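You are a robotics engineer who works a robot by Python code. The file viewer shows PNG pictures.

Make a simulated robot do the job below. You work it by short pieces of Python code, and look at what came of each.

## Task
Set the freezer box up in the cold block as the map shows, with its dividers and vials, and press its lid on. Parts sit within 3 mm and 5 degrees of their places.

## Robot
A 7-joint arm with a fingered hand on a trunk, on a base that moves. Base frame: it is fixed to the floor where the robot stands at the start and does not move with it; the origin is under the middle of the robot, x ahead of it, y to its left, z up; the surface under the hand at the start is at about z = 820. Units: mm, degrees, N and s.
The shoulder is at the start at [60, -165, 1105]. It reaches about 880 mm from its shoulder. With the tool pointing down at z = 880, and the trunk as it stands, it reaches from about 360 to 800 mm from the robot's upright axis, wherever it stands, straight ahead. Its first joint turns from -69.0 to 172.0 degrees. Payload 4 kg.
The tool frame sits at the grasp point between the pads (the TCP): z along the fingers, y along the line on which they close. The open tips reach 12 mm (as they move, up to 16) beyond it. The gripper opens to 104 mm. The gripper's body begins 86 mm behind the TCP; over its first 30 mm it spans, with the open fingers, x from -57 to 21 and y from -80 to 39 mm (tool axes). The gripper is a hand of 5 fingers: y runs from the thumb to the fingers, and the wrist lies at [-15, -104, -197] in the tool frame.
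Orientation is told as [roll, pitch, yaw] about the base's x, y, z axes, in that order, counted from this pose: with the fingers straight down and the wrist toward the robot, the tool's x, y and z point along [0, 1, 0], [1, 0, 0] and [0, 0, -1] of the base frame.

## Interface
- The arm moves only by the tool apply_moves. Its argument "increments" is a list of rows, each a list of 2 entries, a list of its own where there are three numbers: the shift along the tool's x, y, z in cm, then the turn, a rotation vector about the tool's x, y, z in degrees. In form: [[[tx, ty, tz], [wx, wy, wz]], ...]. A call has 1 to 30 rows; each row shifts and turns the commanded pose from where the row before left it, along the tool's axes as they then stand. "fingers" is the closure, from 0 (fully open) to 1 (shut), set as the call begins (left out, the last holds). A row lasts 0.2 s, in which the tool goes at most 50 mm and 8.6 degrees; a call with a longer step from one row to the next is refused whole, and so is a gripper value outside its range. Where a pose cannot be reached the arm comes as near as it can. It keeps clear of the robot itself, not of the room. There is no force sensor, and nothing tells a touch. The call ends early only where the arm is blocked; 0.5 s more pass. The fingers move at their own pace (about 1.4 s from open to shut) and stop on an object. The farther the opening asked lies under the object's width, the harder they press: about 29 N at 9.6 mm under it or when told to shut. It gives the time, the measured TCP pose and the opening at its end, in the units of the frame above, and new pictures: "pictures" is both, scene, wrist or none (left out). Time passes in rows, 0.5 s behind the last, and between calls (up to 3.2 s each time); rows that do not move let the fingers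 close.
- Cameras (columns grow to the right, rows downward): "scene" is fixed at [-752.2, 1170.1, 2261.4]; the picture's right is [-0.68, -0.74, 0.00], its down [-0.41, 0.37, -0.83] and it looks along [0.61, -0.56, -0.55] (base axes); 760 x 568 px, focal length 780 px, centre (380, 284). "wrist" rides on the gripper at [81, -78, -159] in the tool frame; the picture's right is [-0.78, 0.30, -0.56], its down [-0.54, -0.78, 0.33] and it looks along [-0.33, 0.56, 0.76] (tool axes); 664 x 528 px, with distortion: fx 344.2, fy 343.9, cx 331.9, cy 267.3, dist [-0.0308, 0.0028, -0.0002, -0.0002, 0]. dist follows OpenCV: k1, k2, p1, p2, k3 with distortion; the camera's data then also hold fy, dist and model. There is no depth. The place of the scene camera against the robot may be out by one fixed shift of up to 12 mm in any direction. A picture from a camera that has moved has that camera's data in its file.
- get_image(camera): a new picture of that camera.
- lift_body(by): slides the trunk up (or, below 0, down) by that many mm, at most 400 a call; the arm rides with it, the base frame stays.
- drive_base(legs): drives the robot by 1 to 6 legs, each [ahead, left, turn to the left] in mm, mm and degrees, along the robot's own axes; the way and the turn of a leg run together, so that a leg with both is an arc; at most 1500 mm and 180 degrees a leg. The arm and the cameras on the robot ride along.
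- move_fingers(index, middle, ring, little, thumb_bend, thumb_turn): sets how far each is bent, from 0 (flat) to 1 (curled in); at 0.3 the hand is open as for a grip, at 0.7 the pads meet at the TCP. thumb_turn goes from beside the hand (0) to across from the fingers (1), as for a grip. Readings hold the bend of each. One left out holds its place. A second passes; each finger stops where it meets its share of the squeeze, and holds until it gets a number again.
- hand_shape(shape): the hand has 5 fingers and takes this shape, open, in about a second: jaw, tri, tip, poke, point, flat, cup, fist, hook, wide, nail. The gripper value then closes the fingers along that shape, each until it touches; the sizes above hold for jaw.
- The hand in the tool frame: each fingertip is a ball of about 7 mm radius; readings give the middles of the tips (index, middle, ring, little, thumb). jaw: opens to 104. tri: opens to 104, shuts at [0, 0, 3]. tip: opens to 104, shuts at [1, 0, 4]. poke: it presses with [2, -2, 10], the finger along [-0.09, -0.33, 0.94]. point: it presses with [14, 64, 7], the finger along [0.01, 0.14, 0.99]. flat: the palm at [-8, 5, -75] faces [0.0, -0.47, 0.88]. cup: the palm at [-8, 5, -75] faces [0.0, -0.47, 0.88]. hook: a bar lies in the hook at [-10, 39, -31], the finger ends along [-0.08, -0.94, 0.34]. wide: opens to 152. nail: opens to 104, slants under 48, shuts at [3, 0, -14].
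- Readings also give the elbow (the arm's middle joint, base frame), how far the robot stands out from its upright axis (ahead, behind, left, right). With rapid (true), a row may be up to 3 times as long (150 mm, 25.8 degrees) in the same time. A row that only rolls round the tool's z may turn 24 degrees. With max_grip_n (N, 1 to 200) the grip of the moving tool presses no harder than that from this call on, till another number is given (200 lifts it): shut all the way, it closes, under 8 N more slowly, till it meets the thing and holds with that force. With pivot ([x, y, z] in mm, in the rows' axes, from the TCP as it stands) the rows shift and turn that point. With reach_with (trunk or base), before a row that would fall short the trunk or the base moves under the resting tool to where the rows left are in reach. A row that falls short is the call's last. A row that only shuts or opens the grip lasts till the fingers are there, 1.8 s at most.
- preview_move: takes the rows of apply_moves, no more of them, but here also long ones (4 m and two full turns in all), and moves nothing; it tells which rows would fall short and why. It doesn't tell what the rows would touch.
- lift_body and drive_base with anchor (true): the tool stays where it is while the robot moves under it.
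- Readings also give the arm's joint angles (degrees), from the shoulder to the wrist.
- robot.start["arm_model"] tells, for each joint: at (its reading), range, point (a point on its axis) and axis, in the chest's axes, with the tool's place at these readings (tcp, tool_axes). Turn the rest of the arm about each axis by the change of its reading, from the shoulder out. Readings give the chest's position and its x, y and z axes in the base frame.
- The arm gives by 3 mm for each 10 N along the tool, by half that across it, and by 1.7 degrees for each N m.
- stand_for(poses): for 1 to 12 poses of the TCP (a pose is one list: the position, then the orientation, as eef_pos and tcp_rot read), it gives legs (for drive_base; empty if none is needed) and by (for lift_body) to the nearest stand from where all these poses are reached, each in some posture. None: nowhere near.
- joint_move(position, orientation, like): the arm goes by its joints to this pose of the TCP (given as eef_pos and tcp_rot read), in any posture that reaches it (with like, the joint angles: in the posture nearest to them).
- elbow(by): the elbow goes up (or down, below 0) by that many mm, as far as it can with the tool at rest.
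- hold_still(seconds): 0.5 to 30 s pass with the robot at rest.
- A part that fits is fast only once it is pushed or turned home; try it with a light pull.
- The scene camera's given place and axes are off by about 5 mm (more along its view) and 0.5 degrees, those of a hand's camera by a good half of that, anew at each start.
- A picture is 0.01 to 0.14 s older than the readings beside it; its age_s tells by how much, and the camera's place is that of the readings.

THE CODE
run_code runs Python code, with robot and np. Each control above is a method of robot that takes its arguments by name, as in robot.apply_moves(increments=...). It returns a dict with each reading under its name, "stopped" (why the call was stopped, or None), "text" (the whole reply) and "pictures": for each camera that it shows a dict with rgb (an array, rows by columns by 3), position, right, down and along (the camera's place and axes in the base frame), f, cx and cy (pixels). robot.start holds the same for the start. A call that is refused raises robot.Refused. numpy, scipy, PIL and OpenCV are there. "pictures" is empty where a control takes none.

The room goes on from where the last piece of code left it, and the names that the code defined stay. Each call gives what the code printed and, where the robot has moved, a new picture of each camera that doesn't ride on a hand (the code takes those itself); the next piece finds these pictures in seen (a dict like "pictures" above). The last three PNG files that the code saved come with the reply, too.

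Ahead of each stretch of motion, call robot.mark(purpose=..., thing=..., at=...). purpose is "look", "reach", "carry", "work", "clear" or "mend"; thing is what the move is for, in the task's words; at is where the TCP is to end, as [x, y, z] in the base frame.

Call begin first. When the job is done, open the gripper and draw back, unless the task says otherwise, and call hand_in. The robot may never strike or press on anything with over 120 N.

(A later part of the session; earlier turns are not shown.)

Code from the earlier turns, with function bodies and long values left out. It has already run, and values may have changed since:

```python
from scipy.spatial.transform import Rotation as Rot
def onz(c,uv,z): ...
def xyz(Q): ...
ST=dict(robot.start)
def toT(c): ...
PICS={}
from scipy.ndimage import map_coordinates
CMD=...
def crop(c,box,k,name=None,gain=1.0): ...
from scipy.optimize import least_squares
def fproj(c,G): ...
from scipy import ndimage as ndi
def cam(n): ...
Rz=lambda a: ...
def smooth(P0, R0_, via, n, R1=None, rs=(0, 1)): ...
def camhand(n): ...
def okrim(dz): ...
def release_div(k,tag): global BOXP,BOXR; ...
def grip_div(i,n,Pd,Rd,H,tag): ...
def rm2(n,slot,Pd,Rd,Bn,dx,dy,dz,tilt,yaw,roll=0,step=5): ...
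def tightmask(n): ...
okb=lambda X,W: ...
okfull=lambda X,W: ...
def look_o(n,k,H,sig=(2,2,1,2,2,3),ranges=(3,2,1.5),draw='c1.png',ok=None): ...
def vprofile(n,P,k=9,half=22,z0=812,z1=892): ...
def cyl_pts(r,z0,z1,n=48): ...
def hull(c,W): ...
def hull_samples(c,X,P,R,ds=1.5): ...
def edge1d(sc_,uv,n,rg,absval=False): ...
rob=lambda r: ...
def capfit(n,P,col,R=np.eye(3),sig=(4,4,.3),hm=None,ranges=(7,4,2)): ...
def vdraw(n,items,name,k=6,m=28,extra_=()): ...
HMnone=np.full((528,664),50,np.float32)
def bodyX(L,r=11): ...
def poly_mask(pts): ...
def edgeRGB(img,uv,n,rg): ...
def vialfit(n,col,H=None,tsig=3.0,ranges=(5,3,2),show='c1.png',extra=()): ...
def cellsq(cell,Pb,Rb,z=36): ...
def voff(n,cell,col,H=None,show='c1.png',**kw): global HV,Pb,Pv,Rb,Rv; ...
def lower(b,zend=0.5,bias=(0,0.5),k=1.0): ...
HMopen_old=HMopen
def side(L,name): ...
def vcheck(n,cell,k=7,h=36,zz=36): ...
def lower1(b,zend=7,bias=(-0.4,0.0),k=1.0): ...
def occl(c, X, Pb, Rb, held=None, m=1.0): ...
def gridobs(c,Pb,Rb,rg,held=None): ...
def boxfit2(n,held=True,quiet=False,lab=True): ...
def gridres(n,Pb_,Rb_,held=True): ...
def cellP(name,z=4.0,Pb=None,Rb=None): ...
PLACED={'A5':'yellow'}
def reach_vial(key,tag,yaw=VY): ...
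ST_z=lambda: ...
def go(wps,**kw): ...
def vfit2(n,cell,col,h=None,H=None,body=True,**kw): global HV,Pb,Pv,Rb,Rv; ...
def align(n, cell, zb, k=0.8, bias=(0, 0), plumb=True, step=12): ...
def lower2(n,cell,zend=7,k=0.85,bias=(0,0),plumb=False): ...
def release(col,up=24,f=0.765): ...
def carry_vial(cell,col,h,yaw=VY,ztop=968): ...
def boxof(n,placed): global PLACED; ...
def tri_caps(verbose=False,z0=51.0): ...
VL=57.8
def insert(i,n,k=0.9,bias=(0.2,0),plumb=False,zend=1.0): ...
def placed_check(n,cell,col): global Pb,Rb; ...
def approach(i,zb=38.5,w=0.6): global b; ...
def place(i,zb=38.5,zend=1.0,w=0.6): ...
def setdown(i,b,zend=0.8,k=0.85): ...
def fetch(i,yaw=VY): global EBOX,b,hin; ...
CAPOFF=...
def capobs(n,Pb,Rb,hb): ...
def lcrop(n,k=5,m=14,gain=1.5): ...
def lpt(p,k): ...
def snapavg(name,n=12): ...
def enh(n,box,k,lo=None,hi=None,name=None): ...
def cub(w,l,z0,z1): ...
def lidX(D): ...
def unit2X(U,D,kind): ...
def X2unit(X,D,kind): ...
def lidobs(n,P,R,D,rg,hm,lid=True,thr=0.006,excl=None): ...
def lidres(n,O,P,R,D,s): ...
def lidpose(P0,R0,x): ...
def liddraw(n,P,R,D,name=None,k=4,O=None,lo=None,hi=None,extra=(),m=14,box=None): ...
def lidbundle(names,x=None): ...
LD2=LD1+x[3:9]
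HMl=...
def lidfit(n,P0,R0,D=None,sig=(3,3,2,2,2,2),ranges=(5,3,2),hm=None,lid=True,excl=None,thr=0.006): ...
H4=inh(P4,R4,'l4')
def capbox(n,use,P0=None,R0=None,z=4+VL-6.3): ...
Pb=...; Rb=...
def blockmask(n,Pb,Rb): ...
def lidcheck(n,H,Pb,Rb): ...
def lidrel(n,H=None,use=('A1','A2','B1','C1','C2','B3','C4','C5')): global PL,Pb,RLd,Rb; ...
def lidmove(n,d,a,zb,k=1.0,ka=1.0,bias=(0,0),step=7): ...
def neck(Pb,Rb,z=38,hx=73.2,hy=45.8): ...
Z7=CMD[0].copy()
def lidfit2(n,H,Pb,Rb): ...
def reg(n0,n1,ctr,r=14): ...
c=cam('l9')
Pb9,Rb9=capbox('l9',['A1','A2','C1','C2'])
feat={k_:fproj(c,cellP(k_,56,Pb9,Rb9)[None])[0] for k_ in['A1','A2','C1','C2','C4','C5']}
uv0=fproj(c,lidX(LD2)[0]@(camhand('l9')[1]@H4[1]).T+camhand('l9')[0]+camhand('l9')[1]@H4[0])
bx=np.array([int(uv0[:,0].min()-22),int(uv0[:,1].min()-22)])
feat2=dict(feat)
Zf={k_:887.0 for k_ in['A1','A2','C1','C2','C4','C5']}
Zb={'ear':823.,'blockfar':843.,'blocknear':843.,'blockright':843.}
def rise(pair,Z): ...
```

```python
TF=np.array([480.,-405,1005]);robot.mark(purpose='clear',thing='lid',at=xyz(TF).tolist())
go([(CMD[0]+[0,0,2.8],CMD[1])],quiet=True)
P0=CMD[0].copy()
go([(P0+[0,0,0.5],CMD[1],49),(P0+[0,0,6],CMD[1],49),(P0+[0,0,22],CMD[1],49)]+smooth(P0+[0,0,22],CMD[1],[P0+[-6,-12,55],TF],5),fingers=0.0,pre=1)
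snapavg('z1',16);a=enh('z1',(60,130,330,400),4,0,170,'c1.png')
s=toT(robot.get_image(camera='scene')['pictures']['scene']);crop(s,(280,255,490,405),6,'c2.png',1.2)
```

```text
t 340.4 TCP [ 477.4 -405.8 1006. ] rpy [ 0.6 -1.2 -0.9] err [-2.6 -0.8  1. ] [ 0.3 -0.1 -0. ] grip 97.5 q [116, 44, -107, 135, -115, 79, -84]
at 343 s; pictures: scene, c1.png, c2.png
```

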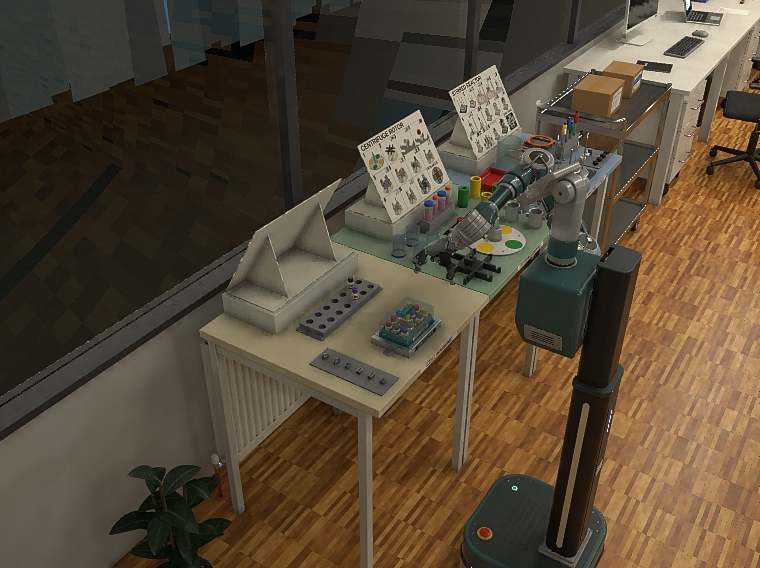

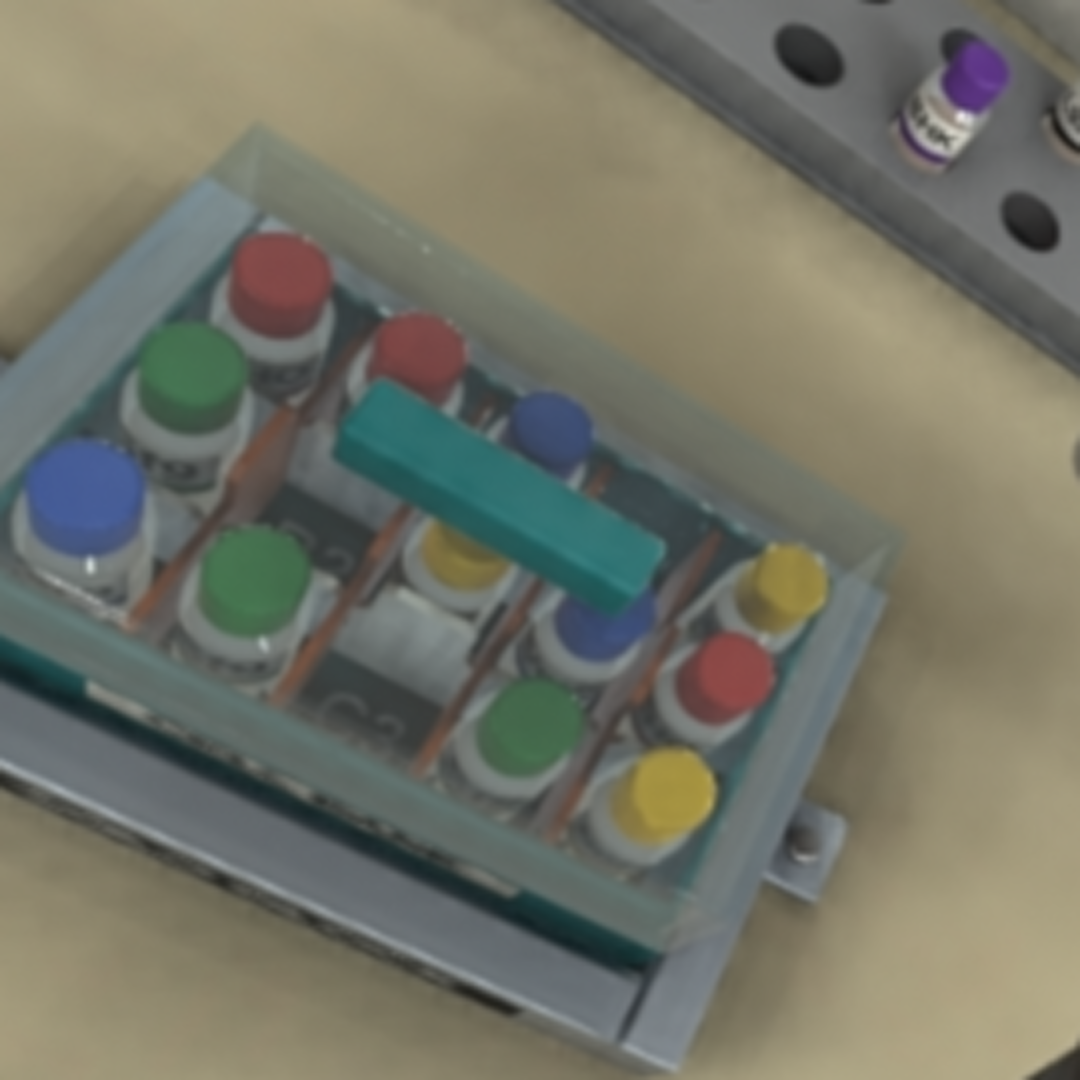

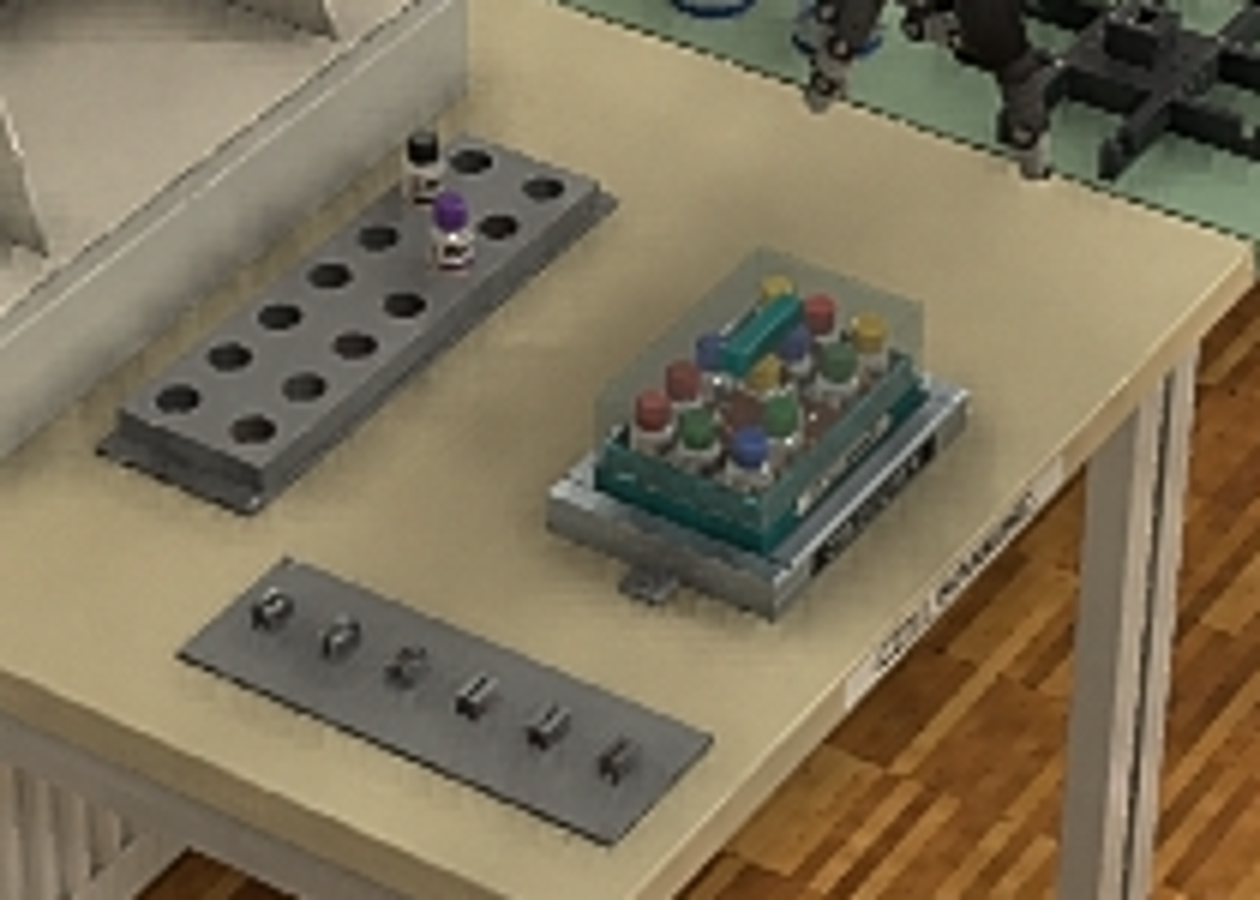

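```python
HMsave=HMl;HMl=HMopen_old
Pb,Rb=capbox('z1',['A1','A3','A5','B1','B5','C1','C2','C4','C5'])
for k_,col in PLACED.items():
    Pq,fr=capfit('z1',cellP(k_,4+VL-6.3,Pb,Rb)+np.r_[CAPOFF[k_],0],col,hm=HMnone,sig=(3,3,.02),ranges=(3,2))
    print(k_,None if Pq is None else (Pq-cellP(k_,4,Pb,Rb))[:2],round(fr,2),end=' | ')
print()
P0=Pb+Rb@[0,-0.5,24.5];m=blockmask('z1',Pb,Rb)
Pz,Rz_,O=lidfit('z1',P0,Rb@Rz(-90),ranges=(3,2),sig=(2,2,2,1,1,1),hm=HMopen_old,lid=False);print('lid - box',Pz-(Pb+Rb@[0,-0.5,0]))
a=liddraw('z1',P0,Rb@Rz(-90),LD2,'c1.png',k=4,lo=0,hi=170,m=25)
```

```text
box [ 522.3 -324.1  832.5] [0.01, 0.01, 89.95] A1[-0.3 -0.2] A5[-0.1 -0.1] B5[ 0.  -0.2] C1[0.1 0.1] C2[-0.2  0.7] C5[ 0.2 -0.2]
A5 [-2.  -1.3] 0.91 | B5 [1.2 0.8] 1.0 | C5 [1.  1.2] 1.0 | B4 [0.9 0.4] 0.59 | C4 [0.8 1.8] 0.5 | A3 [-0.8  0.3] 0.53 | B3 [0.2 0.9] 0.5 | A2 [-0.9  0.6] 0.78 | C2 [ 0.7 -0.3] 0.75 | A1 [-1.6  0.3] 1.0 | B1 [0.7 0.9] 0.48 | C1 [-0.2  0.7] 1.0 | 
lid [ 523.1 -324.   857.8] rot [0.07, -1.14, 0.19] pinch in hand [83.4 40.  94.2] n [120] cost 3.3
lid - box [ 0.4  0.1 25.4]
at 343 s; pictures: c1.png
```

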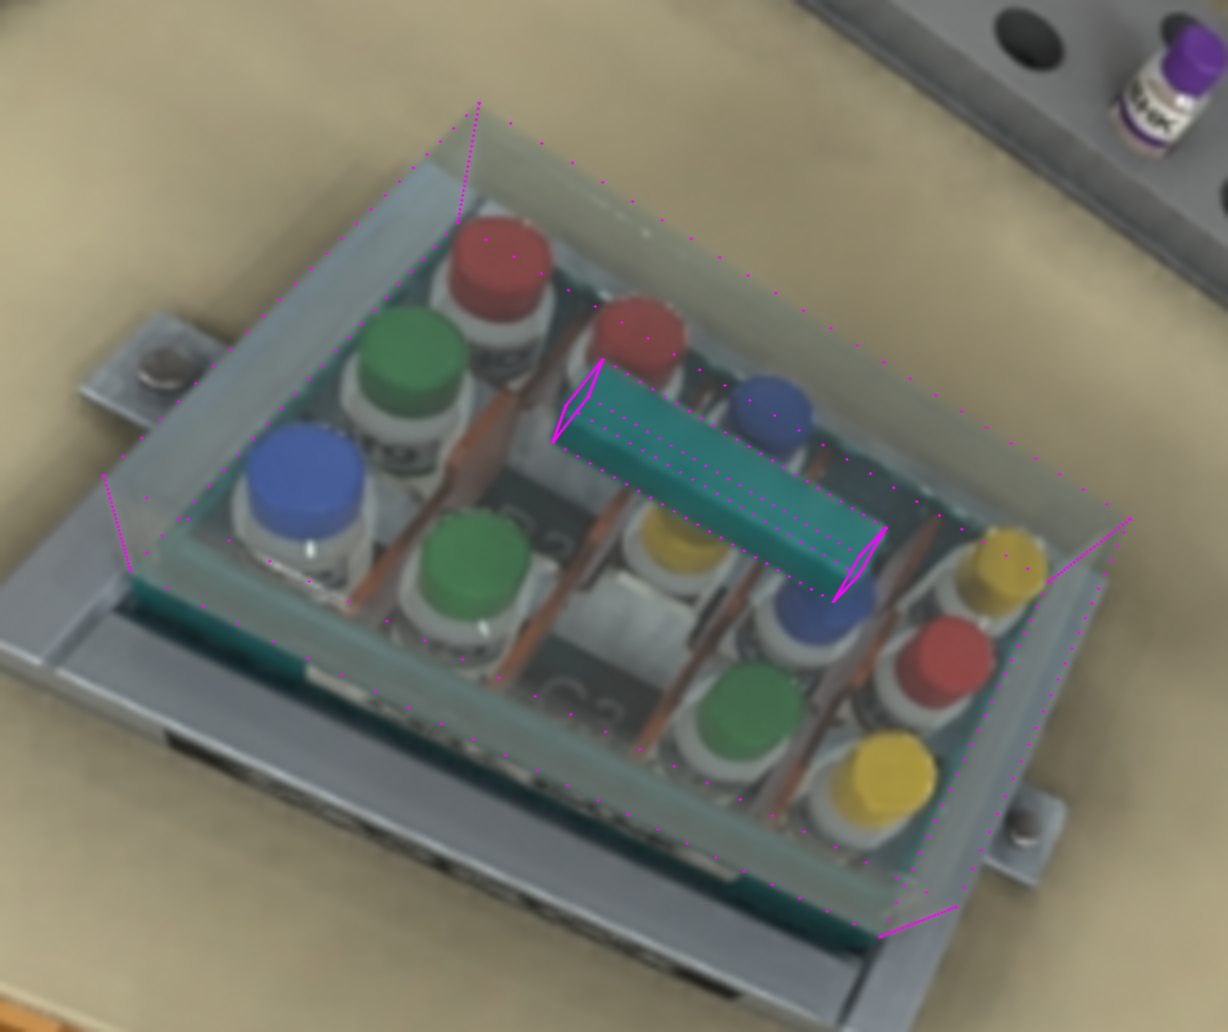

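Request:
hand_in()

```text
Handed in.
```

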